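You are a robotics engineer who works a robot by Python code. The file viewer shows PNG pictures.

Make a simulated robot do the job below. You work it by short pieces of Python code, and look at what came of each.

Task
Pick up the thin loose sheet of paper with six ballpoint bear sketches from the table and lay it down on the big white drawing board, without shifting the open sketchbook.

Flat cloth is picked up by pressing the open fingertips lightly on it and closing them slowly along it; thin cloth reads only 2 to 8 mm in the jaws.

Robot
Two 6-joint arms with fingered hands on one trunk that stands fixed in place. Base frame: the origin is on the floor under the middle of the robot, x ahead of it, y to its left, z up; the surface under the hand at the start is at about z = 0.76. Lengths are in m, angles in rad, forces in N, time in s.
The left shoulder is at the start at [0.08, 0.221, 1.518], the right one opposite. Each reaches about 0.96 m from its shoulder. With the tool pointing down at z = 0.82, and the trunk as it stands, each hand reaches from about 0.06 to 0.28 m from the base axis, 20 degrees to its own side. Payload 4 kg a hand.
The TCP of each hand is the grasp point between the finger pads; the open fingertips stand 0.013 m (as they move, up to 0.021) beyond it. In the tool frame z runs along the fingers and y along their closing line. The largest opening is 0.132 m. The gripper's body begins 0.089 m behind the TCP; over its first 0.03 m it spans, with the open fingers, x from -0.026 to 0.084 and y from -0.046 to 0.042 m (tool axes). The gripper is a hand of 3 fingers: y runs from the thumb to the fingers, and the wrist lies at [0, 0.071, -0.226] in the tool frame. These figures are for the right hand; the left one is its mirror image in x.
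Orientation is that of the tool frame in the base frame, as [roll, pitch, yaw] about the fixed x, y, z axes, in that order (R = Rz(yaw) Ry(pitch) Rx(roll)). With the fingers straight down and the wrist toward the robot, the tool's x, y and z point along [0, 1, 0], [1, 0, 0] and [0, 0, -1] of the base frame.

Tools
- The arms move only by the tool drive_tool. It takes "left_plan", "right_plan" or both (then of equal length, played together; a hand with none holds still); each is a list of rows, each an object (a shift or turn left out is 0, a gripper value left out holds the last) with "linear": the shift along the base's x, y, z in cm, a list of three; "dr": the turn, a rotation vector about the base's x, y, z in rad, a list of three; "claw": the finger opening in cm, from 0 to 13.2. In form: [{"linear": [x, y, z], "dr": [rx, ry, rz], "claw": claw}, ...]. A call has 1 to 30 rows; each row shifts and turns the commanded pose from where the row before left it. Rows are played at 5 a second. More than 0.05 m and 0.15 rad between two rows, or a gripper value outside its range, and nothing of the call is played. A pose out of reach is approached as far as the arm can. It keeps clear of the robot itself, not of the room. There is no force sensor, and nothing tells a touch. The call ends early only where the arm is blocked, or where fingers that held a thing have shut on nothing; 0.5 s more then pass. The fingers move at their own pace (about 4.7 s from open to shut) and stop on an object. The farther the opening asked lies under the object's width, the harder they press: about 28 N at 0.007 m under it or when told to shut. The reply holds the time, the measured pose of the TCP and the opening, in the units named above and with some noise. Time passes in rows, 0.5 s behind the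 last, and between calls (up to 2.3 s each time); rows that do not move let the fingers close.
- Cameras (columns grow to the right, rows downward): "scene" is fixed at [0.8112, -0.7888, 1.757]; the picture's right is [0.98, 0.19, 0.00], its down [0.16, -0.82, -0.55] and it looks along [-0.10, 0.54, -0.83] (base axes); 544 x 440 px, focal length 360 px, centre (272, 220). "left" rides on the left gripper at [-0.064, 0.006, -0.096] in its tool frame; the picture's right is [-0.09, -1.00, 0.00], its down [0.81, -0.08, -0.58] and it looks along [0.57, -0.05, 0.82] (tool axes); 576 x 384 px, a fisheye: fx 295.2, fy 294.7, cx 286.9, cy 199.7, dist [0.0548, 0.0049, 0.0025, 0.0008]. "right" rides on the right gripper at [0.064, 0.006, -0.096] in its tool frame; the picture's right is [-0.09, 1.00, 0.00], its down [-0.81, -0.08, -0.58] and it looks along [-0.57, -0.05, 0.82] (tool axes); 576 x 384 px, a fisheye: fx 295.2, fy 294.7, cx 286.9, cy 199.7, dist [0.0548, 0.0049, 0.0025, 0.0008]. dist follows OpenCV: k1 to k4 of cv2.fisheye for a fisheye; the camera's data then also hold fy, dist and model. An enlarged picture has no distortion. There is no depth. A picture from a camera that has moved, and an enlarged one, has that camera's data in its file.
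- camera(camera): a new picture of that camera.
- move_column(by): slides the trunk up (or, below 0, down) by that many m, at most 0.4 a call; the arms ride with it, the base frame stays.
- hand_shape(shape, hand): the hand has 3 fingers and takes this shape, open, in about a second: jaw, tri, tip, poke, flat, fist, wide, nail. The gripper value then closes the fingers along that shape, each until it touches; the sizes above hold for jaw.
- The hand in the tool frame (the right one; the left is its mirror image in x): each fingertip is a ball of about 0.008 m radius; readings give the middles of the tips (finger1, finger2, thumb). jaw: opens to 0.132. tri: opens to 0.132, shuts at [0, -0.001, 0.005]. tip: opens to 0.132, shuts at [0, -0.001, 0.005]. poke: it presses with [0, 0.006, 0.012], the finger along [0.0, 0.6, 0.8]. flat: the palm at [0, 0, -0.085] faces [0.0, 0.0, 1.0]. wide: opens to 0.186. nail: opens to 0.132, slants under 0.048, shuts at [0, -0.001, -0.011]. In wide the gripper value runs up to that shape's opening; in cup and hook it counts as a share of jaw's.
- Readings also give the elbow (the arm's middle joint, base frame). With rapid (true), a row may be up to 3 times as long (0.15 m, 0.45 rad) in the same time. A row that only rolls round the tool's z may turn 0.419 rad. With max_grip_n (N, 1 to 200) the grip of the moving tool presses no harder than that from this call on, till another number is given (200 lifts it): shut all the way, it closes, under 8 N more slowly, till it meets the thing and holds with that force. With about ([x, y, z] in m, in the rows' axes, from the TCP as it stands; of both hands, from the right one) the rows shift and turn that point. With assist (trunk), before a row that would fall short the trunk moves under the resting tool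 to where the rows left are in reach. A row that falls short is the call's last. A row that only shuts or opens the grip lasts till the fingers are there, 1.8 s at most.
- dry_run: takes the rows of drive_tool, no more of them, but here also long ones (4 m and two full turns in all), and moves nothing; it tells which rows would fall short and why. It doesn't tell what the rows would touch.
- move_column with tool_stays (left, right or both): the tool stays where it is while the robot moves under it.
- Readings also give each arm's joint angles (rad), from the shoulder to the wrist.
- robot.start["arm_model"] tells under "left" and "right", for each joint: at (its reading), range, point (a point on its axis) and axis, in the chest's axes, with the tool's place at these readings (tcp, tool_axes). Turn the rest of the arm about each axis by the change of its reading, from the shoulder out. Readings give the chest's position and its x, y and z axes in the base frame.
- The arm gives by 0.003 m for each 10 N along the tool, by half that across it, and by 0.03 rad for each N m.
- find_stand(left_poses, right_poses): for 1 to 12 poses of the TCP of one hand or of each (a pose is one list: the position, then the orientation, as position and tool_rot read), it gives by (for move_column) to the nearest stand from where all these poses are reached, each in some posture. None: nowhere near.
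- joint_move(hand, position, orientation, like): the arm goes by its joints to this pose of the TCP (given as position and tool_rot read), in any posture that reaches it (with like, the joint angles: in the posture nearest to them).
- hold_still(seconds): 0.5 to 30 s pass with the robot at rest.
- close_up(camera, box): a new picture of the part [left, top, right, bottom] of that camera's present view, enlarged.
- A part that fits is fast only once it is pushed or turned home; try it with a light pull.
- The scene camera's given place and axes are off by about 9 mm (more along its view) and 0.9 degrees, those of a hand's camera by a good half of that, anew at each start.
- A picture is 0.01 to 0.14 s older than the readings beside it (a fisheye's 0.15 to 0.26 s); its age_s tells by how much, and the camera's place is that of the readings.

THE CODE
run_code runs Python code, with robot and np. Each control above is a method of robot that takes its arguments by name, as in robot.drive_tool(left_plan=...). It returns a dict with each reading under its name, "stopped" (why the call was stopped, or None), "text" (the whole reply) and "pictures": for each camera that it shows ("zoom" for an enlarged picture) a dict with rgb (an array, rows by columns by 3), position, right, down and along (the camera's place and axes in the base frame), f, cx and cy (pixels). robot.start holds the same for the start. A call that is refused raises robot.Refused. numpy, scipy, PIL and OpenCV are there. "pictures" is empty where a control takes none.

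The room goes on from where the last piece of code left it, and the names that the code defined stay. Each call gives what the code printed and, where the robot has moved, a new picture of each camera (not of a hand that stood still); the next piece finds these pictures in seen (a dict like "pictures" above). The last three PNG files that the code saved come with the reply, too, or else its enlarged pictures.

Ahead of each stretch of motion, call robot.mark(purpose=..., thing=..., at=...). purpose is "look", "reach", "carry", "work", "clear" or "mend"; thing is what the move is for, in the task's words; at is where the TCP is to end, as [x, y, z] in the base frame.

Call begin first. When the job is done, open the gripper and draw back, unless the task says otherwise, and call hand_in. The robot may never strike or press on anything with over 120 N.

Request:
begin()

```text
The code runs in /workdir/runs/start0.
time_s: 0.0
left_position: [0.4424, 0.5939, 0.9122]
left_tool_rot: [3.141, 0.002, 1.567]
left_finger_gap: 0.132
left_shape: jaw
left_fingertips: [[-0.0123, 0.0741, 0.0048], [0.0117, 0.0736, 0.0051], [0.0001, -0.0748, 0.0039]]
left_joint angles: [0.714, 0.571, 0.0, 0.867, -0.471, -1.958, -0.778]
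left_elbow: [0.2544, 0.3733, 1.2231]
right_position: [0.5998, -0.32, 0.9126]
right_tool_rot: [-3.14, 0.0, 1.571]
right_finger_gap: 0.1319
right_shape: jaw
right_fingertips: [[0.012, 0.0737, 0.0049], [-0.0111, 0.0741, 0.005], [0.0, -0.0748, 0.004]]
right_joint angles: [0.168, 0.707, 0.0, 0.628, -0.119, -2.021, -0.182]
right_elbow: [0.3481, -0.2662, 1.2563]
trunk travel left (down, up): [-0.771, 0.069]
chest position: [0.0035, -0.0001, 1.5188]
chest axes: [[1.0, -0.0002, -0.0031], [0.0002, 1.0, -0.0007], [0.0031, 0.0007, 1.0]]
at 0 s; pictures: scene, right, left
```

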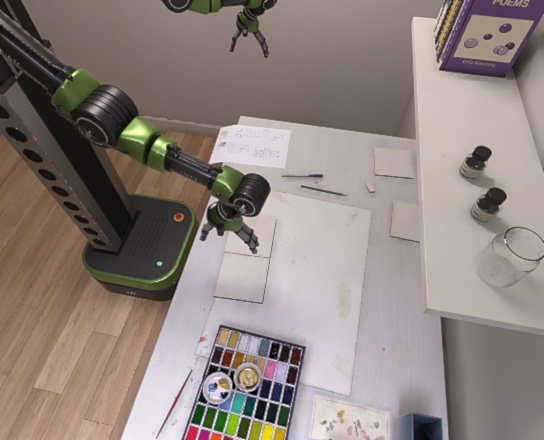

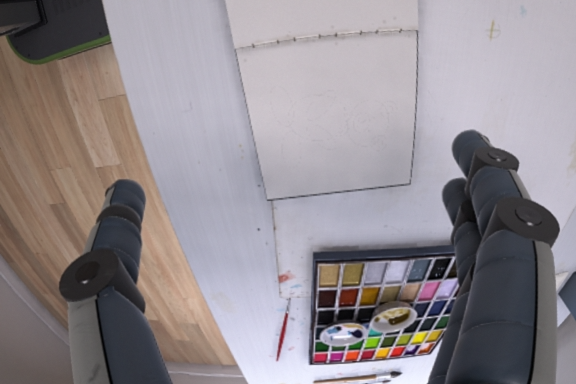

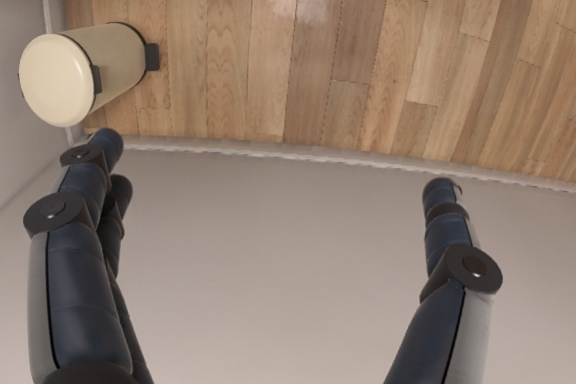

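```python
from PIL import Image
print(robot.start.keys())
print(robot.start['arm_model'])
for k,p in robot.start['pictures'].items():
    print(k,{a:b for a,b in p.items() if a!='rgb'})
z1=robot.close_up(camera='scene',box=[200,100,330,205])['pictures']['zoom']
print({a:b for a,b in z1.items() if a!='rgb'}, z1['rgb'].shape)
z2=robot.close_up(camera='scene',box=[160,150,440,410])['pictures']['zoom']
Image.fromarray(z1['rgb']).save('z1.png');Image.fromarray(z2['rgb']).save('z2.png')
Image.fromarray(robot.start['pictures']['scene']['rgb']).resize((1088,880),Image.LANCZOS).save('s.png')
```

```text
dict_keys(['stopped', 'text', 'time_s', 'left_position', 'left_tool_rot', 'left_finger_gap', 'left_shape', 'left_fingertips', 'left_joint angles', 'left_elbow', 'right_position', 'right_tool_rot', 'right_finger_gap', 'right_shape', 'right_fingertips', 'right_joint angles', 'right_elbow', 'trunk travel left (down, up)', 'chest position', 'chest axes', 'pictures', 'arm_model'])
{'left': {'at': [0.71367, 0.56985, 0.0, 0.86813, -0.47054, -1.95896, -0.77789], 'range': [[-1.8675, 1.8675], [-1.15192, 2.16421], [0.0, 0.0], [0.03491, 2.56563], [-2.86234, 2.86234], [-2.00713, 2.00713], [-3.00197, 3.00197]], 'point': [[0.0749, 0.2197, 0.1041], [0.0753, 0.2197, 0.0005], [0.1214, 0.2595, -0.094], [0.2533, 0.3733, -0.2941], [0.3317, 0.4411, -0.3459], [0.506, 0.592, -0.376], [0.4613, 0.592, -0.4299]], 'axis': [[-0.0031, -0.0007, 1.0], [0.6546, -0.756, 0.0015], [0.0, 0.0, 0.0], [0.6546, -0.756, 0.0015], [-0.7498, -0.6489, 0.1295], [0.5395, -0.7128, -0.4482], [0.6385, -0.0008, 0.7697]], 'slides': [False, False, False, False, False, False, False], 'tcp': [0.4366, 0.5921, -0.602], 'tool_axes': [[0.0009, 1.0, 0.0002], [1.0, -0.0009, 0.0056], [0.0056, 0.0002, -1.0]]}, 'right': {'at': [0.1679, 0.70668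, 0.0, 0.62762, -0.11921, -2.02092, -0.18117], 'range': [[-1.8675, 1.8675], [-1.15192, 2.16421], [0.0, 0.0], [0.03491, 2.56563], [-2.86234, 2.86234], [-2.00713, 2.00713], [-3.00197, 3.00197]], 'point': [[0.0749, -0.222, 0.1038], [0.0753, -0.2219, 0.0002], [0.1476, -0.2341, -0.0851], [0.3446, -0.2672, -0.2595], [0.4409, -0.2835, -0.3218], [0.664, -0.3212, -0.3756], [0.6193, -0.3212, -0.4294]], 'axis': [[0.0031, 0.0007, -1.0], [-0.1671, -0.9859, -0.0012], [0.0, 0.0, 0.0], [-0.1671, -0.9859, -0.0012], [0.9592, -0.1623, -0.2313], [-0.1388, -0.9837, 0.1144], [-0.6389, 0.0007, -0.7692]], 'slides': [False, False, False, False, False, False, False], 'tcp': [0.5944, -0.321, -0.6015], 'tool_axes': [[0.0002, 1.0, 0.0007], [1.0, -0.0002, 0.005], [0.005, 0.0007, -1.0]]}}
scene {'position': array([ 0.8112, -0.7888,  1.757 ]), 'right': array([0.9822, 0.1876, 0.    ]), 'down': array([ 0.1565, -0.8193, -0.5516]), 'along': array([-0.1035,  0.5418, -0.8341]), 'f': 359.6, 'cx': 272.0, 'cy': 220.0, 'age_s': 0.108}
right {'position': array([ 0.6067, -0.2573,  1.0079]), 'right': array([ 0.9957, -0.0927, -0.0014]), 'down': array([-0.0751, -0.8148,  0.5749]), 'along': array([-0.0544, -0.5723, -0.8183]), 'f': 295.2, 'cx': 286.9, 'cy': 199.7, 'fy': 294.7, 'dist': array([0.0548, 0.0049, 0.0025, 0.0008]), 'model': 'fisheye', 'age_s': 0.254}
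left {'position': array([0.4472, 0.5298, 1.0087]), 'right': array([-0.9958, -0.0918,  0.0012]), 'down': array([-0.0745,  0.8157,  0.5736]), 'along': array([-0.0537,  0.571 , -0.8191]), 'f': 295.2, 'cx': 286.9, 'cy': 199.7, 'fy': 294.7, 'dist': array([0.0548, 0.0049, 0.0025, 0.0008]), 'model': 'fisheye', 'age_s': 0.212}
{'position': array([ 0.8112, -0.7888,  1.757 ]), 'right': array([0.9822, 0.1876, 0.    ]), 'down': array([ 0.1565, -0.8193, -0.5516]), 'along': array([-0.1035,  0.5418, -0.8341]), 'f': 1504.7, 'cx': 301.3, 'cy': 502.5, 'age_s': 0.108} (440, 544, 3)
at 0 s; pictures: z1.png, z2.png, s.png
```

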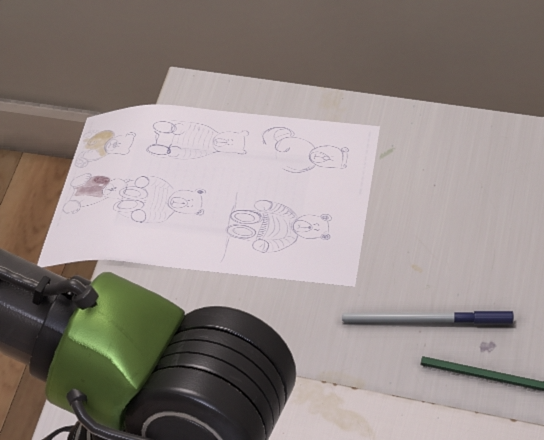

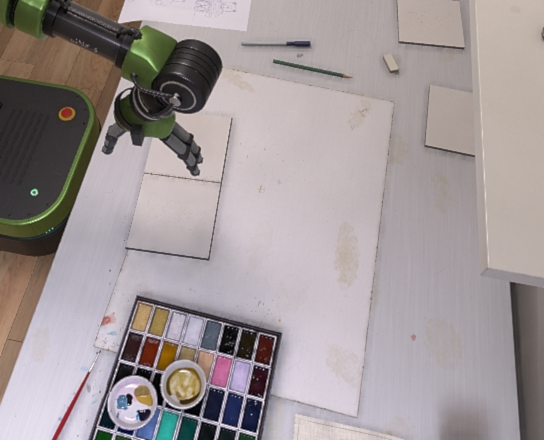

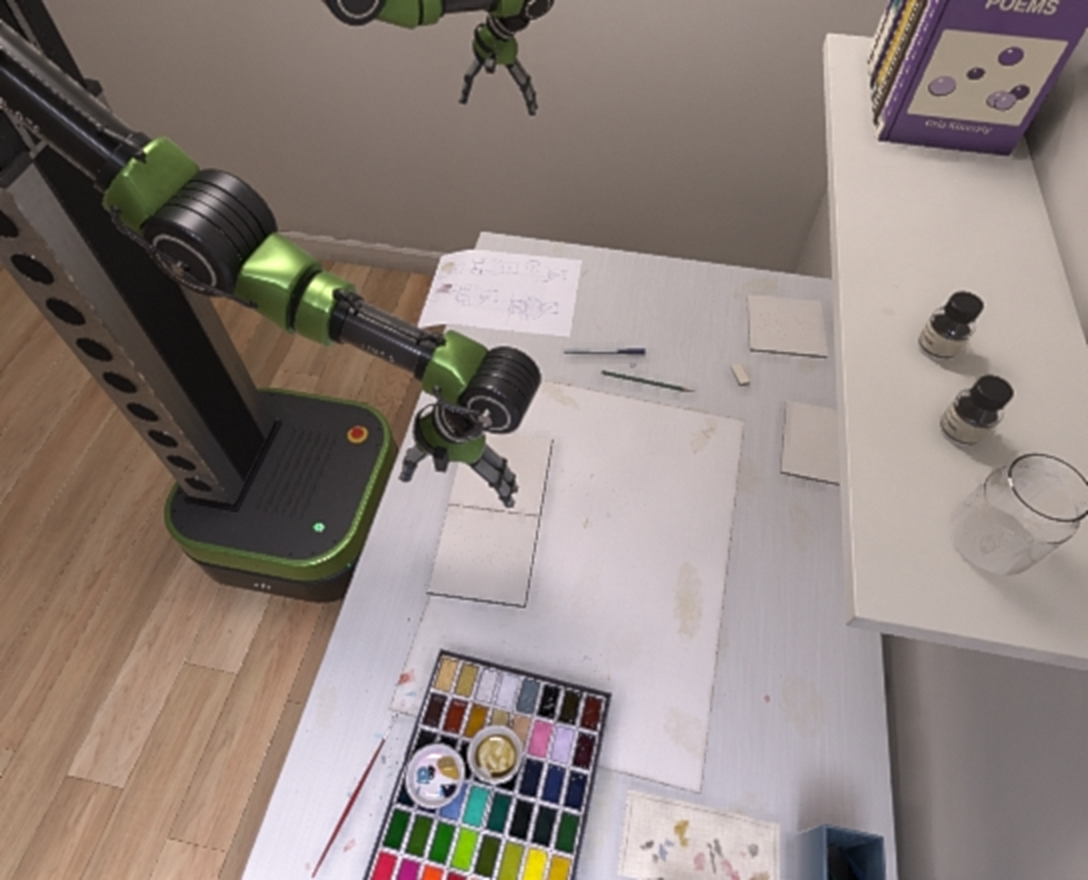

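```python
import cv2
from scipy.spatial.transform import Rotation as Rot
np.set_printoptions(precision=4,suppress=True,linewidth=160)
def ray(p,u,v):
    if p.get('model')=='fisheye':
        K=np.array([[p['f'],0,p['cx']],[0,p['fy'],p['cy']],[0,0,1.]])
        x,y=cv2.fisheye.undistortPoints(np.array([[[u,v]]],float),K,np.array(p['dist'],float))[0,0]
    else:
        x=(u-p['cx'])/p['f'];y=(v-p['cy'])/p.get('fy',p['f'])
    d=np.array(p['right'])*x+np.array(p['down'])*y+np.array(p['along'])
    return np.array(p['position']),d/np.linalg.norm(d)
def bp(p,u,v,z=0.76):
    o,d=ray(p,u,v); return o+d*(z-o[2])/d[2]
def proj(p,X):
    X=np.array(X)-p['position']; c=np.array([X@p['right'],X@p['down'],X@p['along']])
    if p.get('model')=='fisheye':
        r=np.hypot(c[0],c[1]);th=np.arctan2(r,c[2]);k=p['dist']
        td=th*(1+k[0]*th**2+k[1]*th**4+k[2]*th**6+k[3]*th**8)
        return np.array([p['cx']+p['f']*td*c[0]/r,p['cy']+p['fy']*td*c[1]/r])
    return np.array([p['cx']+p['f']*c[0]/c[2],p['cy']+p.get('fy',p['f'])*c[1]/c[2]])
def tri(*obs):
    A=np.zeros((3,3));b=np.zeros(3);rs=[]
    for p,u,v in obs:
        o,d=ray(p,u,v);M=np.eye(3)-np.outer(d,d);A+=M;b+=M@o;rs.append((o,M))
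    X=np.linalg.solve(A,b);return X,[float(np.linalg.norm(M@(X-o))) for o,M in rs]
for n,(u,v) in dict(fl=(380,126),fr=(356,286),nl=(87,117),nr=(38,266),edgeL=(155,104),edgeR=(100,260),tabcorner=(170,67),tabside=(543,117),tabnear=(27,439),pen0=(343,319),pen1=(514,319)).items(): print(n,bp(z1,u,v))
for n,(u,v) in dict(b_fl=(393,101),b_fr=(358,416),b_nr=(95,346),b_l=(225,68),sk_fl=(232,118),sk_fr=(209,259),sk_nr=(126,248),sk_mid=(144,174),pal1=(137,296),pal2=(282,333),edge=(0,400),edge2=(90,160)).items(): print(n,bp(z2,u,v))
R0=robot.start['pictures']['right'];S0=robot.start['pictures']['scene']
print(tri((z2,209,259),(R0,411,184)),tri((z2,126,248),(R0,267,200)),tri((z2,95,346),(R0,280,297)),tri((z2,137,296),(R0,314,252)))
for uv in [(103,0),(130,110),(170,230),(240,370),(411,184),(267,200),(280,297),(417,30),(236,49)]: print(uv,bp(R0,*uv))
z3=robot.close_up(camera='scene',box=[200,110,270,180])['pictures']['zoom']
Image.fromarray(z3['rgb']).resize((z3['rgb'].shape[1]*2,z3['rgb'].shape[0]*2),Image.LANCZOS).save('z3.png')
print(z3['rgb'].shape)
```

```text
fl [0.6804 0.2949 0.76  ]
fr [0.6919 0.0916 0.76  ]
nl [0.4032 0.2545 0.76  ]
nr [0.4111 0.0619 0.76  ]
edgeL [0.4628 0.2843 0.76  ]
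edgeR [0.4632 0.0791 0.76  ]
tabcorner [0.4646 0.3384 0.76  ]
tabside [0.8316 0.3364 0.76  ]
tabnear [ 0.4557 -0.1221  0.76  ]
pen0 [0.6872 0.0523 0.76  ]
pen1 [0.8323 0.08   0.76  ]
b_fl [ 1.0108 -0.0367  0.76  ]
b_fr [ 0.9813 -0.6241  0.76  ]
b_nr [ 0.5676 -0.6014  0.76  ]
b_l [ 0.6647 -0.0174  0.76  ]
sk_fl [ 0.7016 -0.1373  0.76  ]
sk_fr [ 0.7152 -0.4281  0.76  ]
sk_nr [ 0.5709 -0.4356  0.76  ]
sk_mid [ 0.564  -0.2903  0.76  ]
pal1 [ 0.6116 -0.5124  0.76  ]
pal2 [ 0.8542 -0.5264  0.76  ]
edge [ 0.4509 -0.7032  0.76  ]
edge2 [ 0.4565 -0.2805  0.76  ]
(array([ 0.7181, -0.4255,  0.7579]), [0.0035817379858930735, 0.0035817379858932023]) (array([ 0.5691, -0.4334,  0.7538]), [0.00024766325205961457, 0.00024766325205945465]) (array([ 0.5655, -0.6006,  0.7555]), [0.0009675033532761199, 0.0009675033532760954]) (array([ 0.6133, -0.5117,  0.7583]), [0.0020565336657807905, 0.0020565336657806465])
(103, 0) [ 0.4571 -0.2147  0.76  ]
(130, 110) [ 0.4549 -0.3161  0.76  ]
(170, 230) [ 0.4505 -0.4612  0.76  ]
(240, 370) [ 0.4528 -0.8537  0.76  ]
(411, 184) [ 0.7204 -0.4226  0.76  ]
(267, 200) [ 0.5698 -0.4292  0.76  ]
(280, 297) [ 0.5653 -0.5948  0.76  ]
(417, 30) [ 0.7116 -0.2716  0.76  ]
(236, 49) [ 0.5632 -0.2794  0.76  ]
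(440, 544, 3)
at 0 s; pictures: z3.png
```

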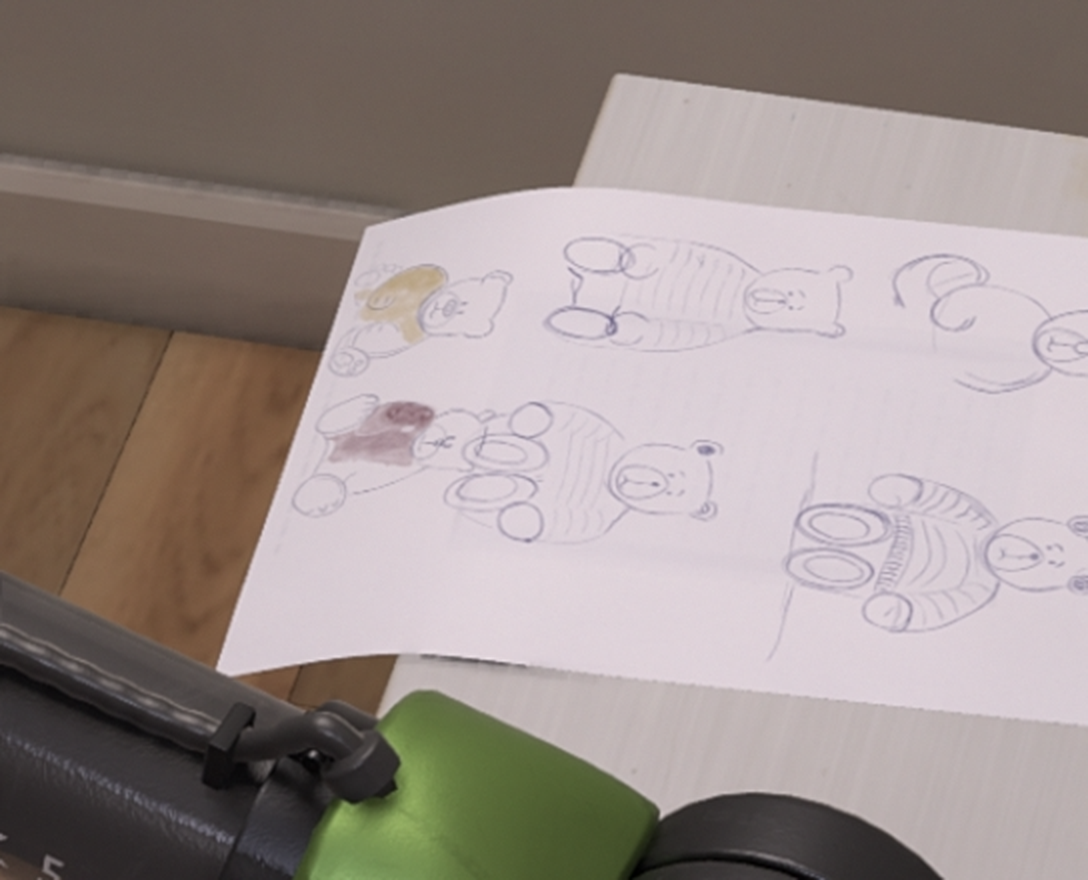

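```python
from scipy.optimize import least_squares
from scipy.spatial.transform import Slerp
AM=robot.start['arm_model']['right']
def fk(q,zs,M=AM):
    R=np.eye(3);t=np.zeros(3);pts=[]
    for i in range(7):
        ax=np.array(M['axis'][i]);p=np.array(M['point'][i])
        pts.append(R@p+t)
        if np.linalg.norm(ax)<.5: continue
        Ri=Rot.from_rotvec(ax/np.linalg.norm(ax)*(q[i]-M['at'][i])).as_matrix()
        t=t+R@(p-Ri@p);R=R@Ri
    o=np.array([0.0035,0,zs])
    return R@np.array(M['tcp'])+t+o,R@np.array(M['tool_axes']).T,np.array(pts)+o
idx=[0,1,3,4,5,6]
def ik(P,Rm,zs,q0):
    def f(x):
        q=np.zeros(7);q[idx]=x;p,R,_=fk(q,zs)
        return np.r_[p-P,0.3*Rot.from_matrix(R@Rm.T).as_rotvec()]
    s=least_squares(f,np.array(q0)[idx]);q=np.zeros(7);q[idx]=s.x
    return q,np.linalg.norm(s.fun)
def toolR(psi,th,phi):
    h=np.array([np.cos(psi),np.sin(psi),0]);w=np.array([-np.sin(psi),np.cos(psi),0]);u=np.array([0,0,1.])
    a=np.cos(th)*h-np.sin(th)*u;n=np.sin(th)*h+np.cos(th)*u
    z=np.cos(phi)*a+np.sin(phi)*w
    return np.c_[np.cross(n,z),n,z]
d=np.radians
PHI=d(35)
q=np.array(robot.start['right_joint angles'])
P0=np.array(robot.start['right_position']);Rs=Rot.from_euler('xyz',robot.start['right_tool_rot']).as_matrix()
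keys=[(P0,Rs,1.518),([0.35,0.125,0.91],toolR(.054,d(10),PHI),1.518),([0.35,0.125,0.77],toolR(.054,d(10),PHI),1.378),([0.43,0.18,0.757],toolR(.054,d(10),PHI),1.378),
([0.47,0.18,0.90],toolR(.054,d(40),PHI),1.378),([0.58,0.17,1.06],toolR(.054,d(48),PHI),1.378),([0.853,-0.37,1.06],toolR(-d(91),d(48),PHI),1.378),([0.853,-0.37,1.06],toolR(-d(91),d(48),PHI),1.19),([0.853,-0.16,0.79],toolR(-d(91),d(48),PHI),1.19),([0.84,-0.09,0.80],toolR(-d(91),d(48),PHI),1.19)]
def sim(keys,q,n=4):
    for (Pa,Ra,za),(Pb,Rb,zb) in zip(keys[:-1],keys[1:]):
        sl=Slerp([0,1],Rot.from_matrix([Ra,Rb]))
        for s in np.linspace(0,1,n+1)[1:]:
            P=np.array(Pa)*(1-s)+np.array(Pb)*s;zs=za*(1-s)+zb*s
            q,e=ik(P,sl(s).as_matrix(),zs,q);pts=fk(q,zs)[2]
            print(P.round(3),round(zs,2),q[idx].round(2),round(e,4),'el',pts[3].round(2),'wr',pts[5].round(2))
        print()
    return q
sim(keys,q)
for z in (0.2,0.3): print(bp(S0,120,251,z),bp(S0,139,212,z),bp(S0,195,215,z))
```

```text
[ 0.537 -0.209  0.912] 1.52 [ 0.03  0.19  1.46  0.05 -2.02 -0.18] 0.0 el [ 0.19 -0.23  1.16] wr [ 0.53 -0.24  1.15]
[ 0.475 -0.098  0.911] 1.52 [-0.19 -0.15  1.78  0.17 -1.65 -0.11] 0.0 el [ 0.06 -0.23  1.14] wr [ 0.4  -0.16  1.13]
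[0.412 0.014 0.911] 1.52 [-0.58 -0.35  1.81  0.14 -1.08  0.08] 0.0 el [ 0.   -0.27  1.15] wr [ 0.28 -0.09  1.08]
[0.35  0.125 0.91 ] 1.52 [-1.09 -0.32  1.58 -0.39 -0.6   0.72] 0.0 el [ 0.04 -0.29  1.15] wr [ 0.19 -0.01  1.01]

[0.35  0.125 0.875] 1.48 [-1.09 -0.32  1.58 -0.39 -0.6   0.72] 0.0 el [ 0.04 -0.29  1.11] wr [ 0.19 -0.01  0.98]
[0.35  0.125 0.84 ] 1.45 [-1.09 -0.32  1.58 -0.39 -0.6   0.72] 0.0 el [ 0.04 -0.29  1.08] wr [ 0.19 -0.01  0.94]
[0.35  0.125 0.805] 1.41 [-1.09 -0.32  1.58 -0.39 -0.6   0.72] 0.0 el [ 0.04 -0.29  1.04] wr [ 0.19 -0.01  0.91]
[0.35  0.125 0.77 ] 1.38 [-1.09 -0.32  1.58 -0.39 -0.6   0.72] 0.0 el [ 0.04 -0.29  1.01] wr [ 0.19 -0.01  0.87]

[0.37  0.139 0.767] 1.38 [-1.05 -0.26  1.53 -0.34 -0.58  0.65] 0.0 el [ 0.05 -0.27  1.01] wr [0.21 0.   0.87]
[0.39  0.152 0.764] 1.38 [-1.01 -0.2   1.47 -0.3  -0.57  0.59] 0.0 el [ 0.06 -0.25  1.  ] wr [0.23 0.01 0.87]
[0.41  0.166 0.76 ] 1.38 [-0.98 -0.14  1.4  -0.27 -0.56  0.54] 0.0 el [ 0.07 -0.23  1.  ] wr [0.25 0.03 0.86]
[0.43  0.18  0.757] 1.38 [-0.95 -0.07  1.33 -0.24 -0.54  0.49] 0.0 el [ 0.09 -0.21  1.  ] wr [0.27 0.04 0.86]

[0.44  0.18  0.793] 1.38 [-0.89 -0.09  1.51 -0.01 -0.79  0.31] 0.0 el [ 0.08 -0.22  1.  ] wr [0.29 0.04 0.92]
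[0.45  0.18  0.828] 1.38 [-0.84 -0.06  1.65  0.12 -1.04  0.25] 0.0 el [ 0.09 -0.21  1.  ] wr [0.32 0.04 0.97]
[0.46  0.18  0.864] 1.38 [-0.78 -0.01  1.74  0.22 -1.29  0.24] 0.0 el [ 0.1 -0.2  1. ] wr [0.35 0.04 1.02]
[0.47 0.18 0.9 ] 1.38 [-0.73  0.07  1.8   0.31 -1.53  0.27] 0.0 el [ 0.13 -0.18  1.01] wr [0.38 0.05 1.07]

[0.497 0.178 0.94 ] 1.38 [-0.67  0.16  1.82  0.35 -1.67  0.27] 0.0 el [ 0.16 -0.16  1.01] wr [0.41 0.04 1.12]
[0.525 0.175 0.98 ] 1.38 [-0.62  0.27  1.81  0.39 -1.8   0.28] 0.0 el [ 0.19 -0.14  1.03] wr [0.45 0.04 1.16]
[0.552 0.172 1.02 ] 1.38 [-0.57  0.38  1.78  0.43 -1.91  0.3 ] 0.0 el [ 0.23 -0.13  1.04] wr [0.48 0.04 1.2 ]
[0.58 0.17 1.06] 1.38 [-0.53  0.5   1.72  0.48 -2.01  0.33] 0.0 el [ 0.26 -0.11  1.07] wr [0.52 0.04 1.24]

[0.648 0.035 1.06 ] 1.38 [-0.34  0.45  1.81  0.42 -1.97  0.51] 0.0 el [ 0.26 -0.16  1.06] wr [ 0.54 -0.06  1.24]
[ 0.716 -0.1    1.06 ] 1.38 [-0.16  0.49  1.74  0.33 -1.88  0.67] 0.0 el [ 0.29 -0.19  1.06] wr [ 0.58 -0.14  1.24]
[ 0.785 -0.235  1.06 ] 1.38 [-0.01  0.62  1.51  0.22 -1.72  0.85] 0.0 el [ 0.33 -0.22  1.1 ] wr [ 0.64 -0.22  1.24]
[ 0.853 -0.37   1.06 ] 1.38 [ 0.12  0.88  1.01  0.1  -1.45  1.08] 0.0 el [ 0.39 -0.26  1.17] wr [ 0.72 -0.3   1.24]

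[ 0.853 -0.37   1.06 ] 1.33 [ 0.12  0.93  1.07  0.1  -1.55  1.09] 0.0 el [ 0.4  -0.26  1.14] wr [ 0.72 -0.3   1.24]
[ 0.853 -0.37   1.06 ] 1.28 [ 0.12  0.98  1.1   0.1  -1.64  1.09] 0.0 el [ 0.41 -0.26  1.11] wr [ 0.72 -0.3   1.24]
[ 0.853 -0.37   1.06 ] 1.24 [ 0.12  1.05  1.1   0.1  -1.71  1.1 ] 0.0 el [ 0.42 -0.26  1.09] wr [ 0.72 -0.3   1.24]
[ 0.853 -0.37   1.06 ] 1.19 [ 0.12  1.13  1.09  0.1  -1.78  1.11] 0.0 el [ 0.43 -0.26  1.07] wr [ 0.72 -0.3   1.24]

[ 0.853 -0.317  0.992] 1.19 [ 0.03  1.01  1.13  0.06 -1.69  1.17] 0.0 el [ 0.42 -0.23  1.02] wr [ 0.72 -0.24  1.18]
[ 0.853 -0.265  0.925] 1.19 [-0.05  0.92  1.1   0.03 -1.56  1.23] 0.0 el [ 0.4  -0.21  0.99] wr [ 0.72 -0.19  1.11]
[ 0.853 -0.212  0.858] 1.19 [-0.13  0.88  0.98 -0.01 -1.4   1.31] 0.0 el [ 0.39 -0.18  0.98] wr [ 0.72 -0.14  1.04]
[ 0.853 -0.16   0.79 ] 1.19 [-0.21  0.89  0.76 -0.04 -1.19  1.39] 0.0 el [ 0.39 -0.16  0.98] wr [ 0.72 -0.09  0.97]

[ 0.85  -0.142  0.792] 1.19 [-0.23  0.89  0.76 -0.06 -1.2   1.42] 0.0 el [ 0.39 -0.15  0.99] wr [ 0.72 -0.07  0.98]
[ 0.846 -0.125  0.795] 1.19 [-0.26  0.9   0.76 -0.07 -1.2   1.45] 0.0 el [ 0.39 -0.14  0.99] wr [ 0.72 -0.05  0.98]
[ 0.843 -0.108  0.798] 1.19 [-0.29  0.91  0.75 -0.08 -1.21  1.48] 0.0 el [ 0.39 -0.13  0.99] wr [ 0.72 -0.03  0.98]
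[ 0.84 -0.09  0.8 ] 1.19 [-0.31  0.92  0.73 -0.09 -1.21  1.51] 0.0 el [ 0.38 -0.12  0.99] wr [ 0.71 -0.02  0.98]

[-0.0809 -0.0967  0.2   ] [-0.0797  0.1407  0.2   ] [0.2159 0.1777 0.2   ]
[-0.0236 -0.1412  0.3   ] [-0.0225  0.081   0.3   ] [0.2541 0.1157 0.3   ]
at 0 s; pictures: none, as the robot has not moved
```

```python
def ease(n,r=0.25):
    t=(np.arange(n)+.5)/n;v=np.minimum(1,np.minimum(t,1-t)/r);v=np.sin(v*np.pi/2);return np.cumsum(v)/v.sum()
cmd={'P':P0.copy(),'R':Rs.copy()}
def rows(path):
    P,R=cmd['P'],cmd['R'];out=[]
    for p in path:
        r={'linear':[float(x) for x in (np.array(p[0])-P)*100],'dr':[float(x) for x in Rot.from_matrix(p[1]@R.T).as_rotvec()]}
        if len(p)>2 and p[2] is not None: r['claw']=float(p[2])
        out.append(r);P,R=np.array(p[0]),p[1]
    return out
def sync(r):
    cmd['P']=np.array(r['right_position']);cmd['R']=Rot.from_euler('xyz',r['right_tool_rot']).as_matrix()
def go(path,**k):
    global last
    last=robot.drive_tool(right_plan=rows(path),**k)
    cmd['P'],cmd['R']=np.array(path[-1][0]),path[-1][1]
    if last['stopped']: sync(last)
    print(last['text']);return last
Rg=toolR(.054,d(10),PHI);P1=np.array([0.35,0.125,0.912])
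sl=Slerp([0,1],Rot.from_matrix([Rs,Rg]))
path=[(P0+(P1-P0)*s,sl(min(s,1)).as_matrix(),13.2-(13.2-6.5)*(i+1)/18) for i,s in enumerate(ease(18))]
dr=robot.dry_run(right_plan=rows(path));print(dr)
```

```text
{'stopped': None, 'text': 'right hand would fall short: row 1, 2, 3, 4, 5, 6, 7, 8, 9, 10, 11, 12, 13, 14, 15, 16, 17 (row 1: joint 5 at its end (1 is at the shoulder); short by 0.005 m and 0.017 rad; another posture of the arm reaches the last pose; with assist the robot looks for a place from which the rows are in reach)\nright fingertips at the last pose, as now bent (base frame): [[0.358, 0.138, 0.988], [0.373, 0.119, 0.985], [0.339, 0.127, 0.84]]', 'right hand would fall short': 'row 1, 2, 3, 4, 5, 6, 7, 8, 9, 10, 11, 12, 13, 14, 15, 16, 17 (row 1: joint 5 at its end (1 is at the shoulder); short by 0.005 m and 0.017 rad; another posture of the arm reaches the last pose; with assist the robot looks for a place from which the rows are in reach)', 'right fingertips at the last pose, as now bent (base frame)': [[0.358, 0.138, 0.988], [0.373, 0.119, 0.985], [0.339, 0.127, 0.84]], 'pictures': {}}
at 0 s; pictures: scene
```

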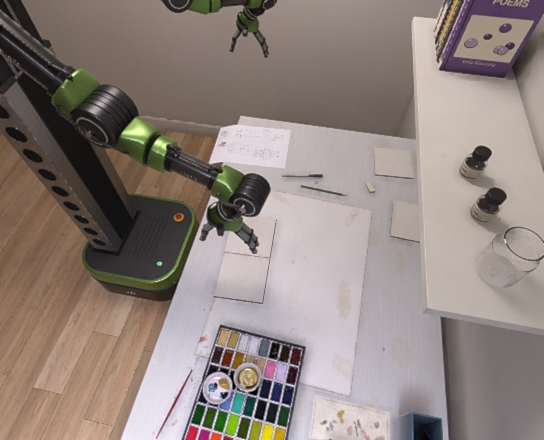

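```python
N=18
sp=ease(N);t=(np.arange(N)+1)/N;sr=np.sin(t*np.pi/2)
path=[(P0+(P1-P0)*sp[i],sl(min(sr[i],1)).as_matrix(),13.2-(13.2-6.5)*t[i]) for i in range(N)]
def chk(path,zs,q):
    for p in path:
        q,e=ik(p[0],p[1],zs,q);print(np.round(p[0],3),q[idx].round(2),round(e,4))
    rr=rows(path);print('max',max(np.linalg.norm(r['linear']) for r in rr),max(np.linalg.norm(r['dr']) for r in rr))
    return q
chk(path,1.518,q)
dr=robot.dry_run(right_plan=rows(path));print(dr['text'])
```

```text
[ 0.597 -0.315  0.913] [ 0.18  0.58  0.86 -0.1  -2.02 -0.25] 0.0
[ 0.588 -0.3    0.913] [ 0.18  0.44  1.1  -0.05 -2.01 -0.3 ] 0.0
[ 0.575 -0.277  0.913] [ 0.17  0.31  1.29 -0.   -1.97 -0.33] 0.0
[ 0.56  -0.248  0.913] [ 0.15  0.19  1.45  0.06 -1.9  -0.35] 0.0
[ 0.543 -0.218  0.912] [ 0.12  0.08  1.57  0.11 -1.81 -0.36] 0.0
[ 0.526 -0.188  0.912] [ 0.08 -0.03  1.66  0.16 -1.7  -0.37] 0.0
[ 0.509 -0.158  0.912] [ 0.03 -0.12  1.73  0.21 -1.57 -0.38] 0.0
[ 0.492 -0.128  0.912] [-0.03 -0.21  1.77  0.24 -1.43 -0.38] 0.0
[ 0.475 -0.097  0.912] [-0.1  -0.28  1.79  0.27 -1.29 -0.38] 0.0
[ 0.458 -0.067  0.912] [-0.2  -0.33  1.79  0.29 -1.14 -0.35] 0.0
[ 0.441 -0.037  0.912] [-0.32 -0.37  1.78  0.28 -0.99 -0.29] 0.0
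[ 0.424 -0.007  0.912] [-0.45 -0.4   1.76  0.25 -0.86 -0.19] 0.0
[0.407 0.023 0.912] [-0.6  -0.4   1.73  0.16 -0.74 -0.04] 0.0
[0.39  0.053 0.912] [-0.76 -0.4   1.7   0.02 -0.65  0.16] 0.0
[0.374 0.082 0.912] [-0.9  -0.37  1.66 -0.14 -0.61  0.39] 0.0
[0.361 0.105 0.912] [-1.01 -0.35  1.63 -0.27 -0.6   0.57] 0.0
[0.353 0.12  0.912] [-1.07 -0.33  1.6  -0.36 -0.6   0.68] 0.0
[0.35  0.125 0.912] [-1.09 -0.32  1.59 -0.39 -0.6   0.72] 0.0
max 3.4577332879802296 0.1325254372348126
right hand would fall short: row 1, 2, 3, 4, 5, 6, 7, 8, 9, 10, 11, 12, 13, 14, 15, 16, 17 (row 1: joint 5 at its end (1 is at the shoulder); short by 0.006 m and 0.122 rad; another posture of the arm reaches the last pose; with assist the robot looks for a place from which the rows are in reach)
right fingertips at the last pose, as now bent (base frame): [[0.358, 0.138, 0.988], [0.373, 0.119, 0.985], [0.339, 0.127, 0.84]]
at 0 s; pictures: scene
```

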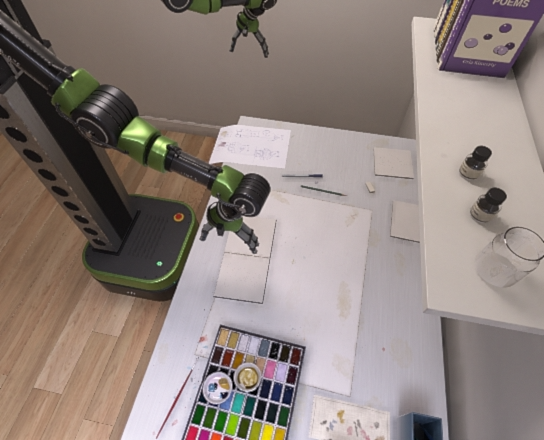

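```python
P1=np.array([0.35,0.125,0.865])
def mk(N,tz,r):
    t=(np.arange(N)+1)/N;sp=ease(N,0.3);sr=ease(N,r);sz=np.sin(np.minimum(t/tz,1)*np.pi/2)
    return [(np.r_[(P0+(P1-P0)*sp[i])[:2],P0[2]+(P1[2]-P0[2])*sz[i]],sl(min(sr[i],1)).as_matrix(),13.2-(13.2-6.5)*t[i]) for i in range(N)]
path=mk(18,0.4,0.25)
chk(path,1.518,q)
dr=robot.dry_run(right_plan=rows(path));print(dr['text'])
```

```text
[ 0.597 -0.315  0.902] [ 0.16  0.72  0.56 -0.11 -1.96 -0.17] 0.0
[ 0.59  -0.302  0.892] [ 0.15  0.62  0.72 -0.09 -1.98 -0.19] 0.0
[ 0.578 -0.281  0.884] [ 0.13  0.5   0.91 -0.06 -1.98 -0.2 ] 0.0
[ 0.563 -0.254  0.876] [ 0.1   0.37  1.1  -0.02 -1.96 -0.2 ] 0.0
[ 0.546 -0.224  0.87 ] [ 0.06  0.25  1.26  0.03 -1.91 -0.2 ] 0.0
[ 0.528 -0.192  0.867] [ 0.01  0.14  1.39  0.07 -1.84 -0.19] 0.0
[ 0.51  -0.161  0.865] [-0.04  0.04  1.49  0.11 -1.75 -0.18] 0.0
[ 0.493 -0.129  0.865] [-0.11 -0.06  1.58  0.15 -1.64 -0.16] 0.0
[ 0.475 -0.098  0.865] [-0.19 -0.14  1.63  0.17 -1.52 -0.13] 0.0
[ 0.457 -0.066  0.865] [-0.28 -0.21  1.67  0.19 -1.38 -0.1 ] 0.0
[ 0.439 -0.034  0.865] [-0.39 -0.26  1.68  0.19 -1.22 -0.05] 0.0
[ 0.422 -0.003  0.865] [-0.51 -0.3   1.67  0.17 -1.06  0.02] 0.0
[0.404 0.029 0.865] [-0.65 -0.32  1.64  0.12 -0.9   0.13] 0.0
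[0.387 0.059 0.865] [-0.8  -0.32  1.59  0.02 -0.75  0.27] 0.0
[0.372 0.086 0.865] [-0.92 -0.31  1.52 -0.13 -0.62  0.45] 0.0
[0.36  0.107 0.865] [-1.02 -0.29  1.46 -0.3  -0.53  0.64] 0.0
[0.353 0.12  0.865] [-1.08 -0.27  1.41 -0.43 -0.49  0.78] 0.0
[0.35  0.125 0.865] [-1.1  -0.26  1.39 -0.49 -0.47  0.84] 0.0
max 3.639033780735878 0.1030274755153847
every row is in reach
right fingertips at the last pose, as now bent (base frame): [[0.358, 0.138, 0.94], [0.373, 0.119, 0.937], [0.339, 0.127, 0.792]]
at 0 s; pictures: scene
```

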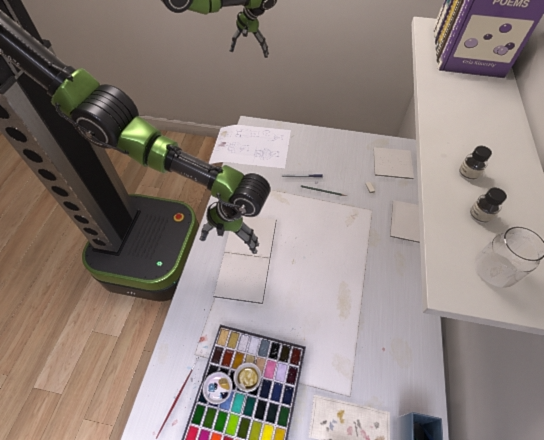

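```python
robot.mark(purpose='reach',thing='thin loose sheet of paper with bear sketches',at=[0.43,0.18,0.757])
go(path)
```

```text
time_s: 5.2
left_position: [0.442, 0.5942, 0.912]
left_tool_rot: [-3.14, 0.002, 1.567]
left_finger_gap: 0.132
left_shape: jaw
left_fingertips: [[-0.0123, 0.0741, 0.0048], [0.0117, 0.0736, 0.0051], [0.0001, -0.0748, 0.0039]]
left_joint angles: [0.712, 0.576, 0.0, 0.857, -0.469, -1.957, -0.775]
left_elbow: [0.2591, 0.3735, 1.2233]
right_position: [0.3477, 0.1257, 0.8665]
right_tool_rot: [1.716, -0.103, 2.232]
right_finger_gap: 0.064
right_shape: jaw
right_fingertips: [[0.0122, 0.0407, 0.0051], [-0.0121, 0.0391, 0.005], [0.0002, -0.0409, 0.0036]]
right_joint angles: [-1.1, -0.271, 0.0, 1.412, -0.482, -0.478, 0.831]
right_elbow: [0.0509, -0.2768, 1.1468]
right joints allow a turn about the tool's z of: [0.349, -2.793]
trunk travel left (down, up): [-0.771, 0.069]
chest position: [0.0024, 0.0027, 1.5185]
chest axes: [[1.0, 0.0, -0.0016], [0.0, 1.0, -0.0012], [0.0016, 0.0012, 1.0]]
at 5 s; pictures: scene, right
```

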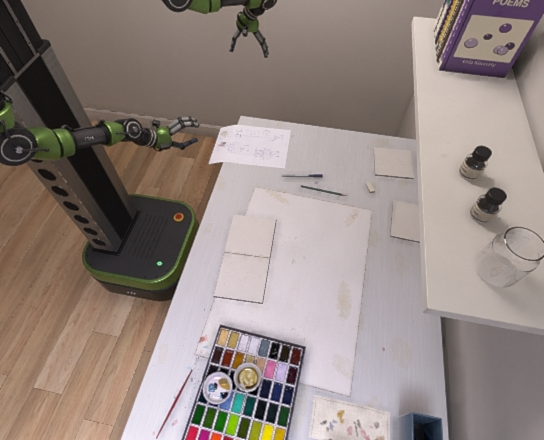

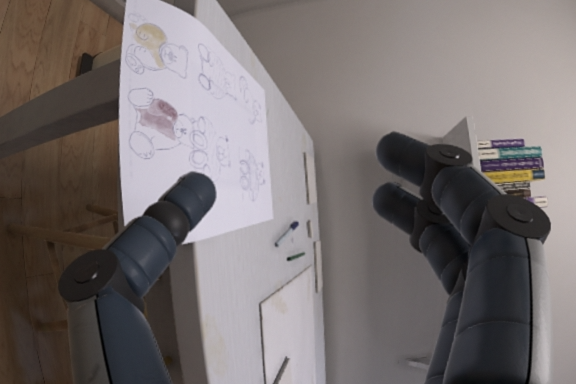

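```python
H1=seen['right'];S1=seen['scene']
h1=robot.close_up(camera='right',box=[100,0,340,260])['pictures']['zoom']
s1=robot.close_up(camera='scene',box=[160,90,300,200])['pictures']['zoom']
B0=robot.close_up(camera='scene',box=[160,150,440,410])['pictures']['zoom']
def sv(p,n,k=2): Image.fromarray(p['rgb']).resize((p['rgb'].shape[1]*k,p['rgb'].shape[0]*k),Image.LANCZOS).save(n)
sv(H1,'a.png');sv(s1,'b.png');sv(B0,'c.png')
print({a:b for a,b in H1.items() if a!='rgb'})
def tips(r):
    R=Rot.from_euler('xyz',r['right_tool_rot']).as_matrix();return np.array(r['right_position'])+np.array(r['right_fingertips'])@R.T
for T in tips(last): print(T,proj(s1,T)*2,proj(H1,T)*2)
```

```text
{'position': array([0.2361, 0.1155, 0.8925]), 'right': array([ 0.2332, -0.0644,  0.9703]), 'down': array([ 0.0408, -0.9963, -0.0759]), 'along': array([ 0.9716,  0.0573, -0.2298]), 'f': 295.2, 'cx': 286.9, 'cy': 199.7, 'fy': 294.7, 'dist': array([0.0548, 0.0049, 0.0025, 0.0008]), 'model': 'fisheye', 'age_s': 0.25}
[0.3514 0.1388 0.9071] [254.2373 216.8985] [777.2236 298.6937]
[0.3659 0.1196 0.903 ] [273.811  256.5575] [760.0541 401.1531]
[0.3431 0.1277 0.8257] [261.967  366.3834] [380.1312 386.2654]
at 5 s; pictures: a.png, b.png, c.png
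```

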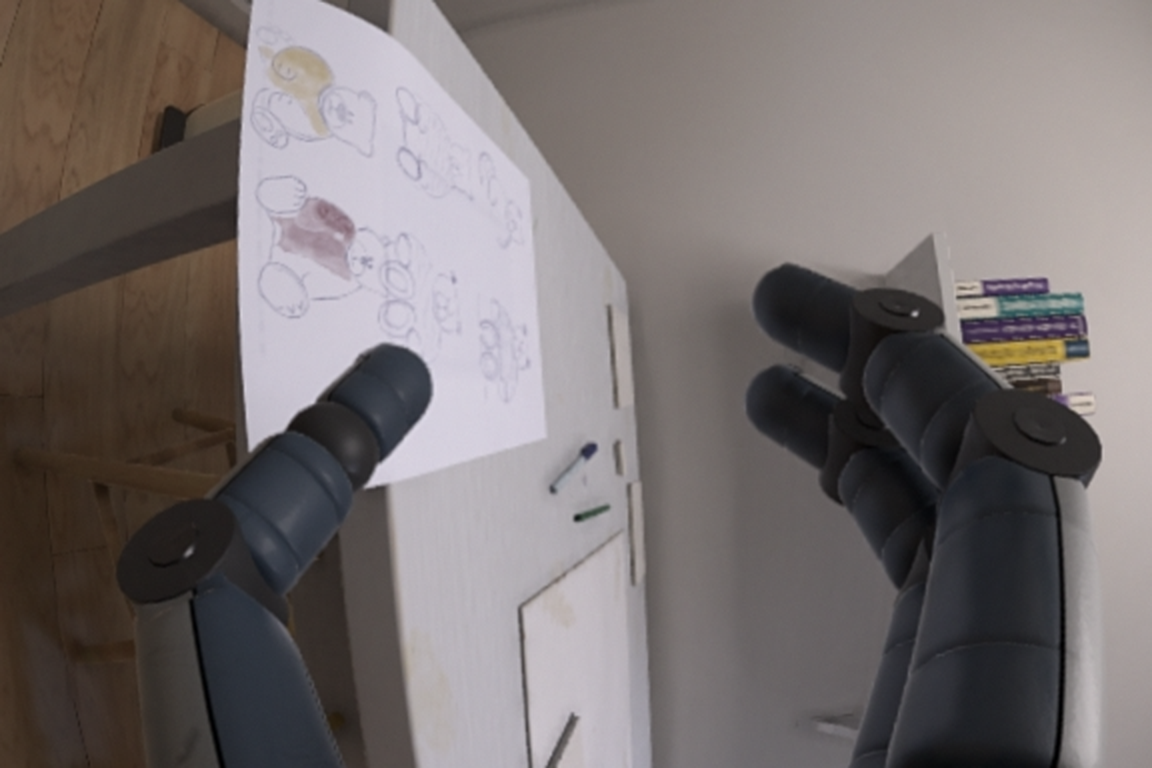

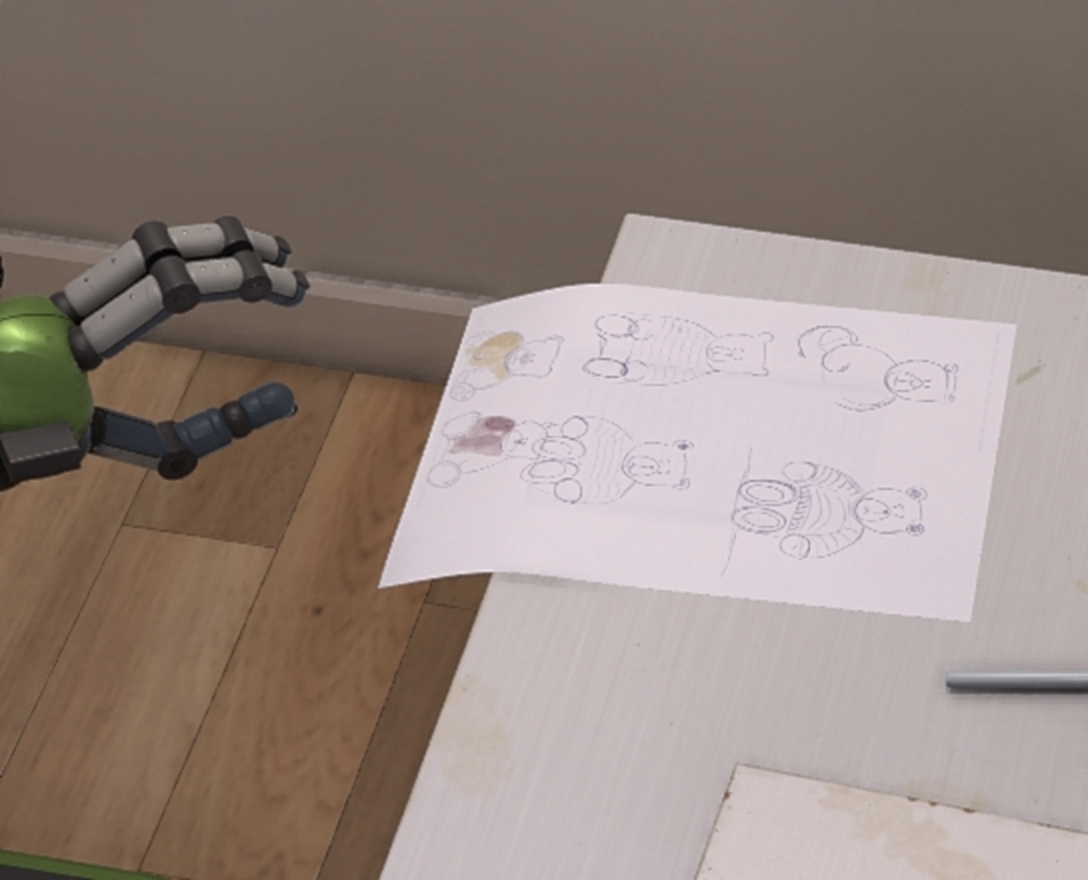

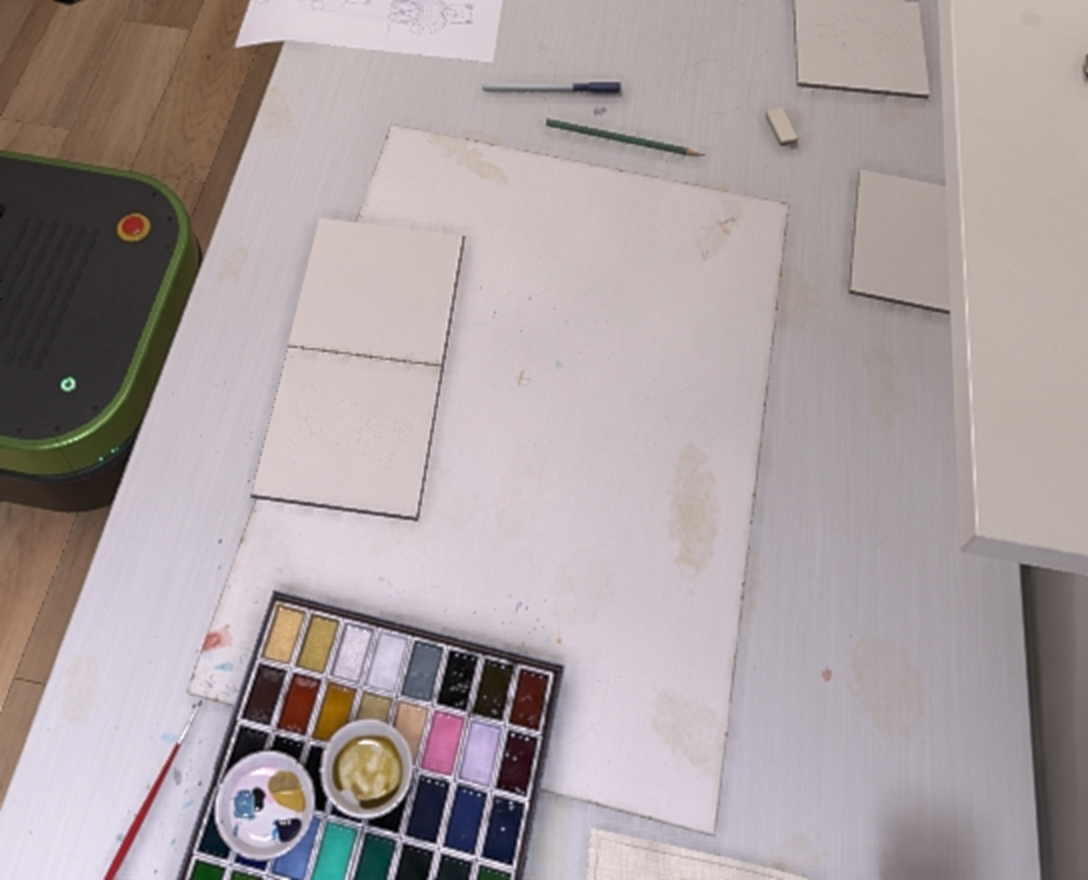

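```python
def corr(p,x):
    # x: rotvec and shift in the camera's own axes
    C=np.c_[p['right'],p['down'],p['along']];C2=C@Rot.from_rotvec(x[:3]).as_matrix()
    o=dict(p);o['right'],o['down'],o['along']=C2.T;o['position']=np.array(p['position'])+C@x[3:];return o
T1=tips(last);T0=tips(robot.start)
known=[('s',s1,T1[0],(275/2,245/2)),('s',s1,T1[1],(290/2,287/2)),('s',s1,T1[2],(277/2,398/2)),
('h',H1,T1[0],(792/2,302/2)),('h',H1,T1[1],(780/2,402/2)),('h',H1,T1[2],(392/2,385/2)),
('s',z2,T0[2],(107,149)),('s',z2,T0[1],(195,171)),('s',z2,T0[0],(198,159))]
feat={ # name: (obs, height above table or None)
'fl':([('s',s1,(1016/2,324/2)),('h',H1,(529/2,181/2))],0.001),
'fr':([('s',s1,(970/2,621/2)),('h',H1,(546/2,437/2))],0.001),
'edgeL':([('s',s1,(602/2,283/2)),('h',H1,(389/2,34/2))],0.001),
'edgeR':([('s',s1,(493/2,573/2)),('h',H1,(387/2,484/2))],0.001),
'boardNL':([('s',s1,(736/2,764/2)),('h',H1,(522/2,606/2))],None),
'redfoot':([('s',z3,(319/2,495/2)),('h',H1,(283/2,290/2))],None),
'rednose':([('s',z3,(440/2,441/2)),('h',H1,(367/2,263/2))],None),
'redpaw':([('s',z3,(408/2,412/2)),('h',H1,(337/2,218/2))],None),
'yelnose':([('s',z3,(449/2,307/2)),('h',H1,(343/2,113/2))],None),
'yelfoot':([('s',z3,(347/2,362/2)),('h',H1,(267/2,127/2))],None),
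'pen0':([('s',s1,(948/2,683/2)),('h',H1,(553/2,489/2))],0.005),
'skfr':([('s',B0,(418/2,519/2)),('h',R0,(411,184))],None),
'sknr':([('s',B0,(252/2,496/2)),('h',R0,(267,200))],None),
'skmf':([('s',B0,(441/2,365/2)),('h',R0,(417,30))],None),
'cross':([('s',B0,(523/2,378/2)),('h',R0,(492,30))],None),
'bnr':([('s',B0,(189/2,692/2)),('h',R0,(280,297))],None),
}
names=list(feat)
def res(x):
    c={'s':x[:6],'h':x[6:12]};zt=x[12];r=[x[:3]/0.009,x[3:6]/np.array([.006,.006,.012]),x[6:9]/0.006,x[9:12]/0.003,[(zt-0.76)/0.01]]
    for k,p,X,uv in known: r.append((proj(corr(p,c[k]),X)-uv)/(2.5 if k=='h' else 2.0))
    for i,n in enumerate(names):
        X=x[13+3*i:16+3*i]
        for k,p,uv in feat[n][0]: r.append((proj(corr(p,c[k]),X)-uv)/1.5)
        if feat[n][1] is not None: r.append([(X[2]-zt-feat[n][1])/0.001])
    return np.concatenate(r)
x0=np.r_[np.zeros(12),0.76,np.concatenate([tri(*[(p,*uv) for k,p,uv in feat[n][0]])[0] for n in names])]
sol=least_squares(res,x0,x_scale=0.01);x=sol.x;CS,CH,ZT=x[:6],x[6:12],x[12]
print(CS,CH,ZT,sol.cost,len(sol.fun))
for i,n in enumerate(names): print(n,x0[13+3*i:16+3*i],x[13+3*i:16+3*i])
Bc=corr(B0,CS)
for n,(u,v) in dict(b_nl=(391,126),b_fl=(788,203),b_fr=(715,833),b_nr=(189,692),sk_nl=(320,218),sk_fl=(465,236),sk_fr=(418,519),sk_nr=(252,496),pal1=(274,592),pal2=(564,666),pencil0=(547,122),pencil1=(705,154),eraser=(783,127)).items(): print(n,bp(Bc,u/2,v/2,ZT+0.004))
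print('shelf',tri((corr(S1,CS),412,17),(corr(H1,CH),943/2,233/2)))
```

```text
[ 0.0115 -0.0027 -0.0077 -0.0007 -0.0011  0.0004] [-0.0026 -0.0038 -0.005  -0.0027 -0.0002  0.0011] 0.7568167512263901 5.97826798597121 100
fl [0.6772 0.3177 0.754 ] [0.6687 0.3219 0.7581]
fr [0.6912 0.1076 0.7541] [0.6814 0.1138 0.758 ]
edgeL [0.4566 0.3112 0.7499] [0.4489 0.3116 0.7576]
edgeR [0.4592 0.0939 0.75  ] [0.4487 0.0989 0.7577]
boardNL [ 0.6022 -0.0039  0.757 ] [0.5918 0.004  0.7611]
redfoot [0.4107 0.1713 0.7338] [0.4014 0.1724 0.7441]
rednose [0.4466 0.1876 0.7495] [0.4373 0.1893 0.7578]
redpaw [0.4311 0.2041 0.7439] [0.4222 0.2049 0.7528]
yelnose [0.4305 0.2529 0.7446] [0.4223 0.253  0.753 ]
yelfoot [0.4    0.2368 0.7292] [0.3918 0.2357 0.7396]
pen0 [0.6886 0.0651 0.7577] [0.6786 0.0712 0.7617]
skfr [ 0.7184 -0.4261  0.7571] [ 0.7124 -0.4177  0.7669]
sknr [ 0.5691 -0.4334  0.7538] [ 0.5669 -0.4255  0.7659]
skmf [ 0.7094 -0.275   0.7558] [ 0.7021 -0.2714  0.7708]
cross [ 0.7854 -0.2712  0.7531] [ 0.777  -0.2668  0.7634]
bnr [ 0.5651 -0.6007  0.7555] [ 0.5631 -0.591   0.7631]
b_nl [0.5925 0.0016 0.7608]
b_fl [ 1.0074 -0.0171  0.7608]
b_fr [ 0.9784 -0.6108  0.7608]
b_nr [ 0.5638 -0.5906  0.7608]
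sk_nl [ 0.5492 -0.1279  0.7608]
sk_fl [ 0.6954 -0.1207  0.7608]
sk_fr [ 0.7111 -0.4158  0.7608]
sk_nr [ 0.5661 -0.4237  0.7608]
pal1 [ 0.6077 -0.5007  0.7608]
pal2 [ 0.8511 -0.5128  0.7608]
pencil0 [0.753  0.0394 0.7608]
pencil1 [0.9202 0.0293 0.7608]
eraser [0.9981 0.0817 0.7608]
shelf (array([1.0014, 0.3453, 1.2224]), [0.0021215800876690323, 0.0021215800876691463])
at 5 s; pictures: none, as the robot has not moved
```

```python
robot.mark(purpose='reach',thing='thin loose sheet of paper with bear sketches',at=[0.414,0.201,0.757])
last=robot.move_column(by=-0.117);print(last['text'])
cmd['P']=cmd['P']+[0,0,-0.117]
```

```text
time_s: 7.0
left_position: [0.4434, 0.5928, 0.7959]
left_tool_rot: [-3.14, 0.002, 1.567]
left_finger_gap: 0.132
left_shape: jaw
left_fingertips: [[-0.0123, 0.0741, 0.0048], [0.0117, 0.0736, 0.0051], [0.0001, -0.0748, 0.0039]]
left_joint angles: [0.71, 0.574, 0.0, 0.864, -0.471, -1.962, -0.775]
left_elbow: [0.2595, 0.3696, 1.1072]
right_position: [0.3469, 0.1253, 0.7508]
right_tool_rot: [1.716, -0.103, 2.232]
right_finger_gap: 0.064
right_shape: jaw
right_fingertips: [[0.0122, 0.0407, 0.0051], [-0.0121, 0.0391, 0.005], [0.0002, -0.0409, 0.0036]]
right_joint angles: [-1.1, -0.272, 0.0, 1.415, -0.478, -0.482, 0.829]
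right_elbow: [0.0524, -0.276, 1.0297]
trunk travel left (down, up): [-0.654, 0.186]
chest position: [0.0027, 0.0018, 1.4015]
chest axes: [[1.0, 0.0, -0.0018], [0.0, 1.0, -0.0012], [0.0018, 0.0012, 1.0]]
at 7 s; pictures: scene, right, left
```

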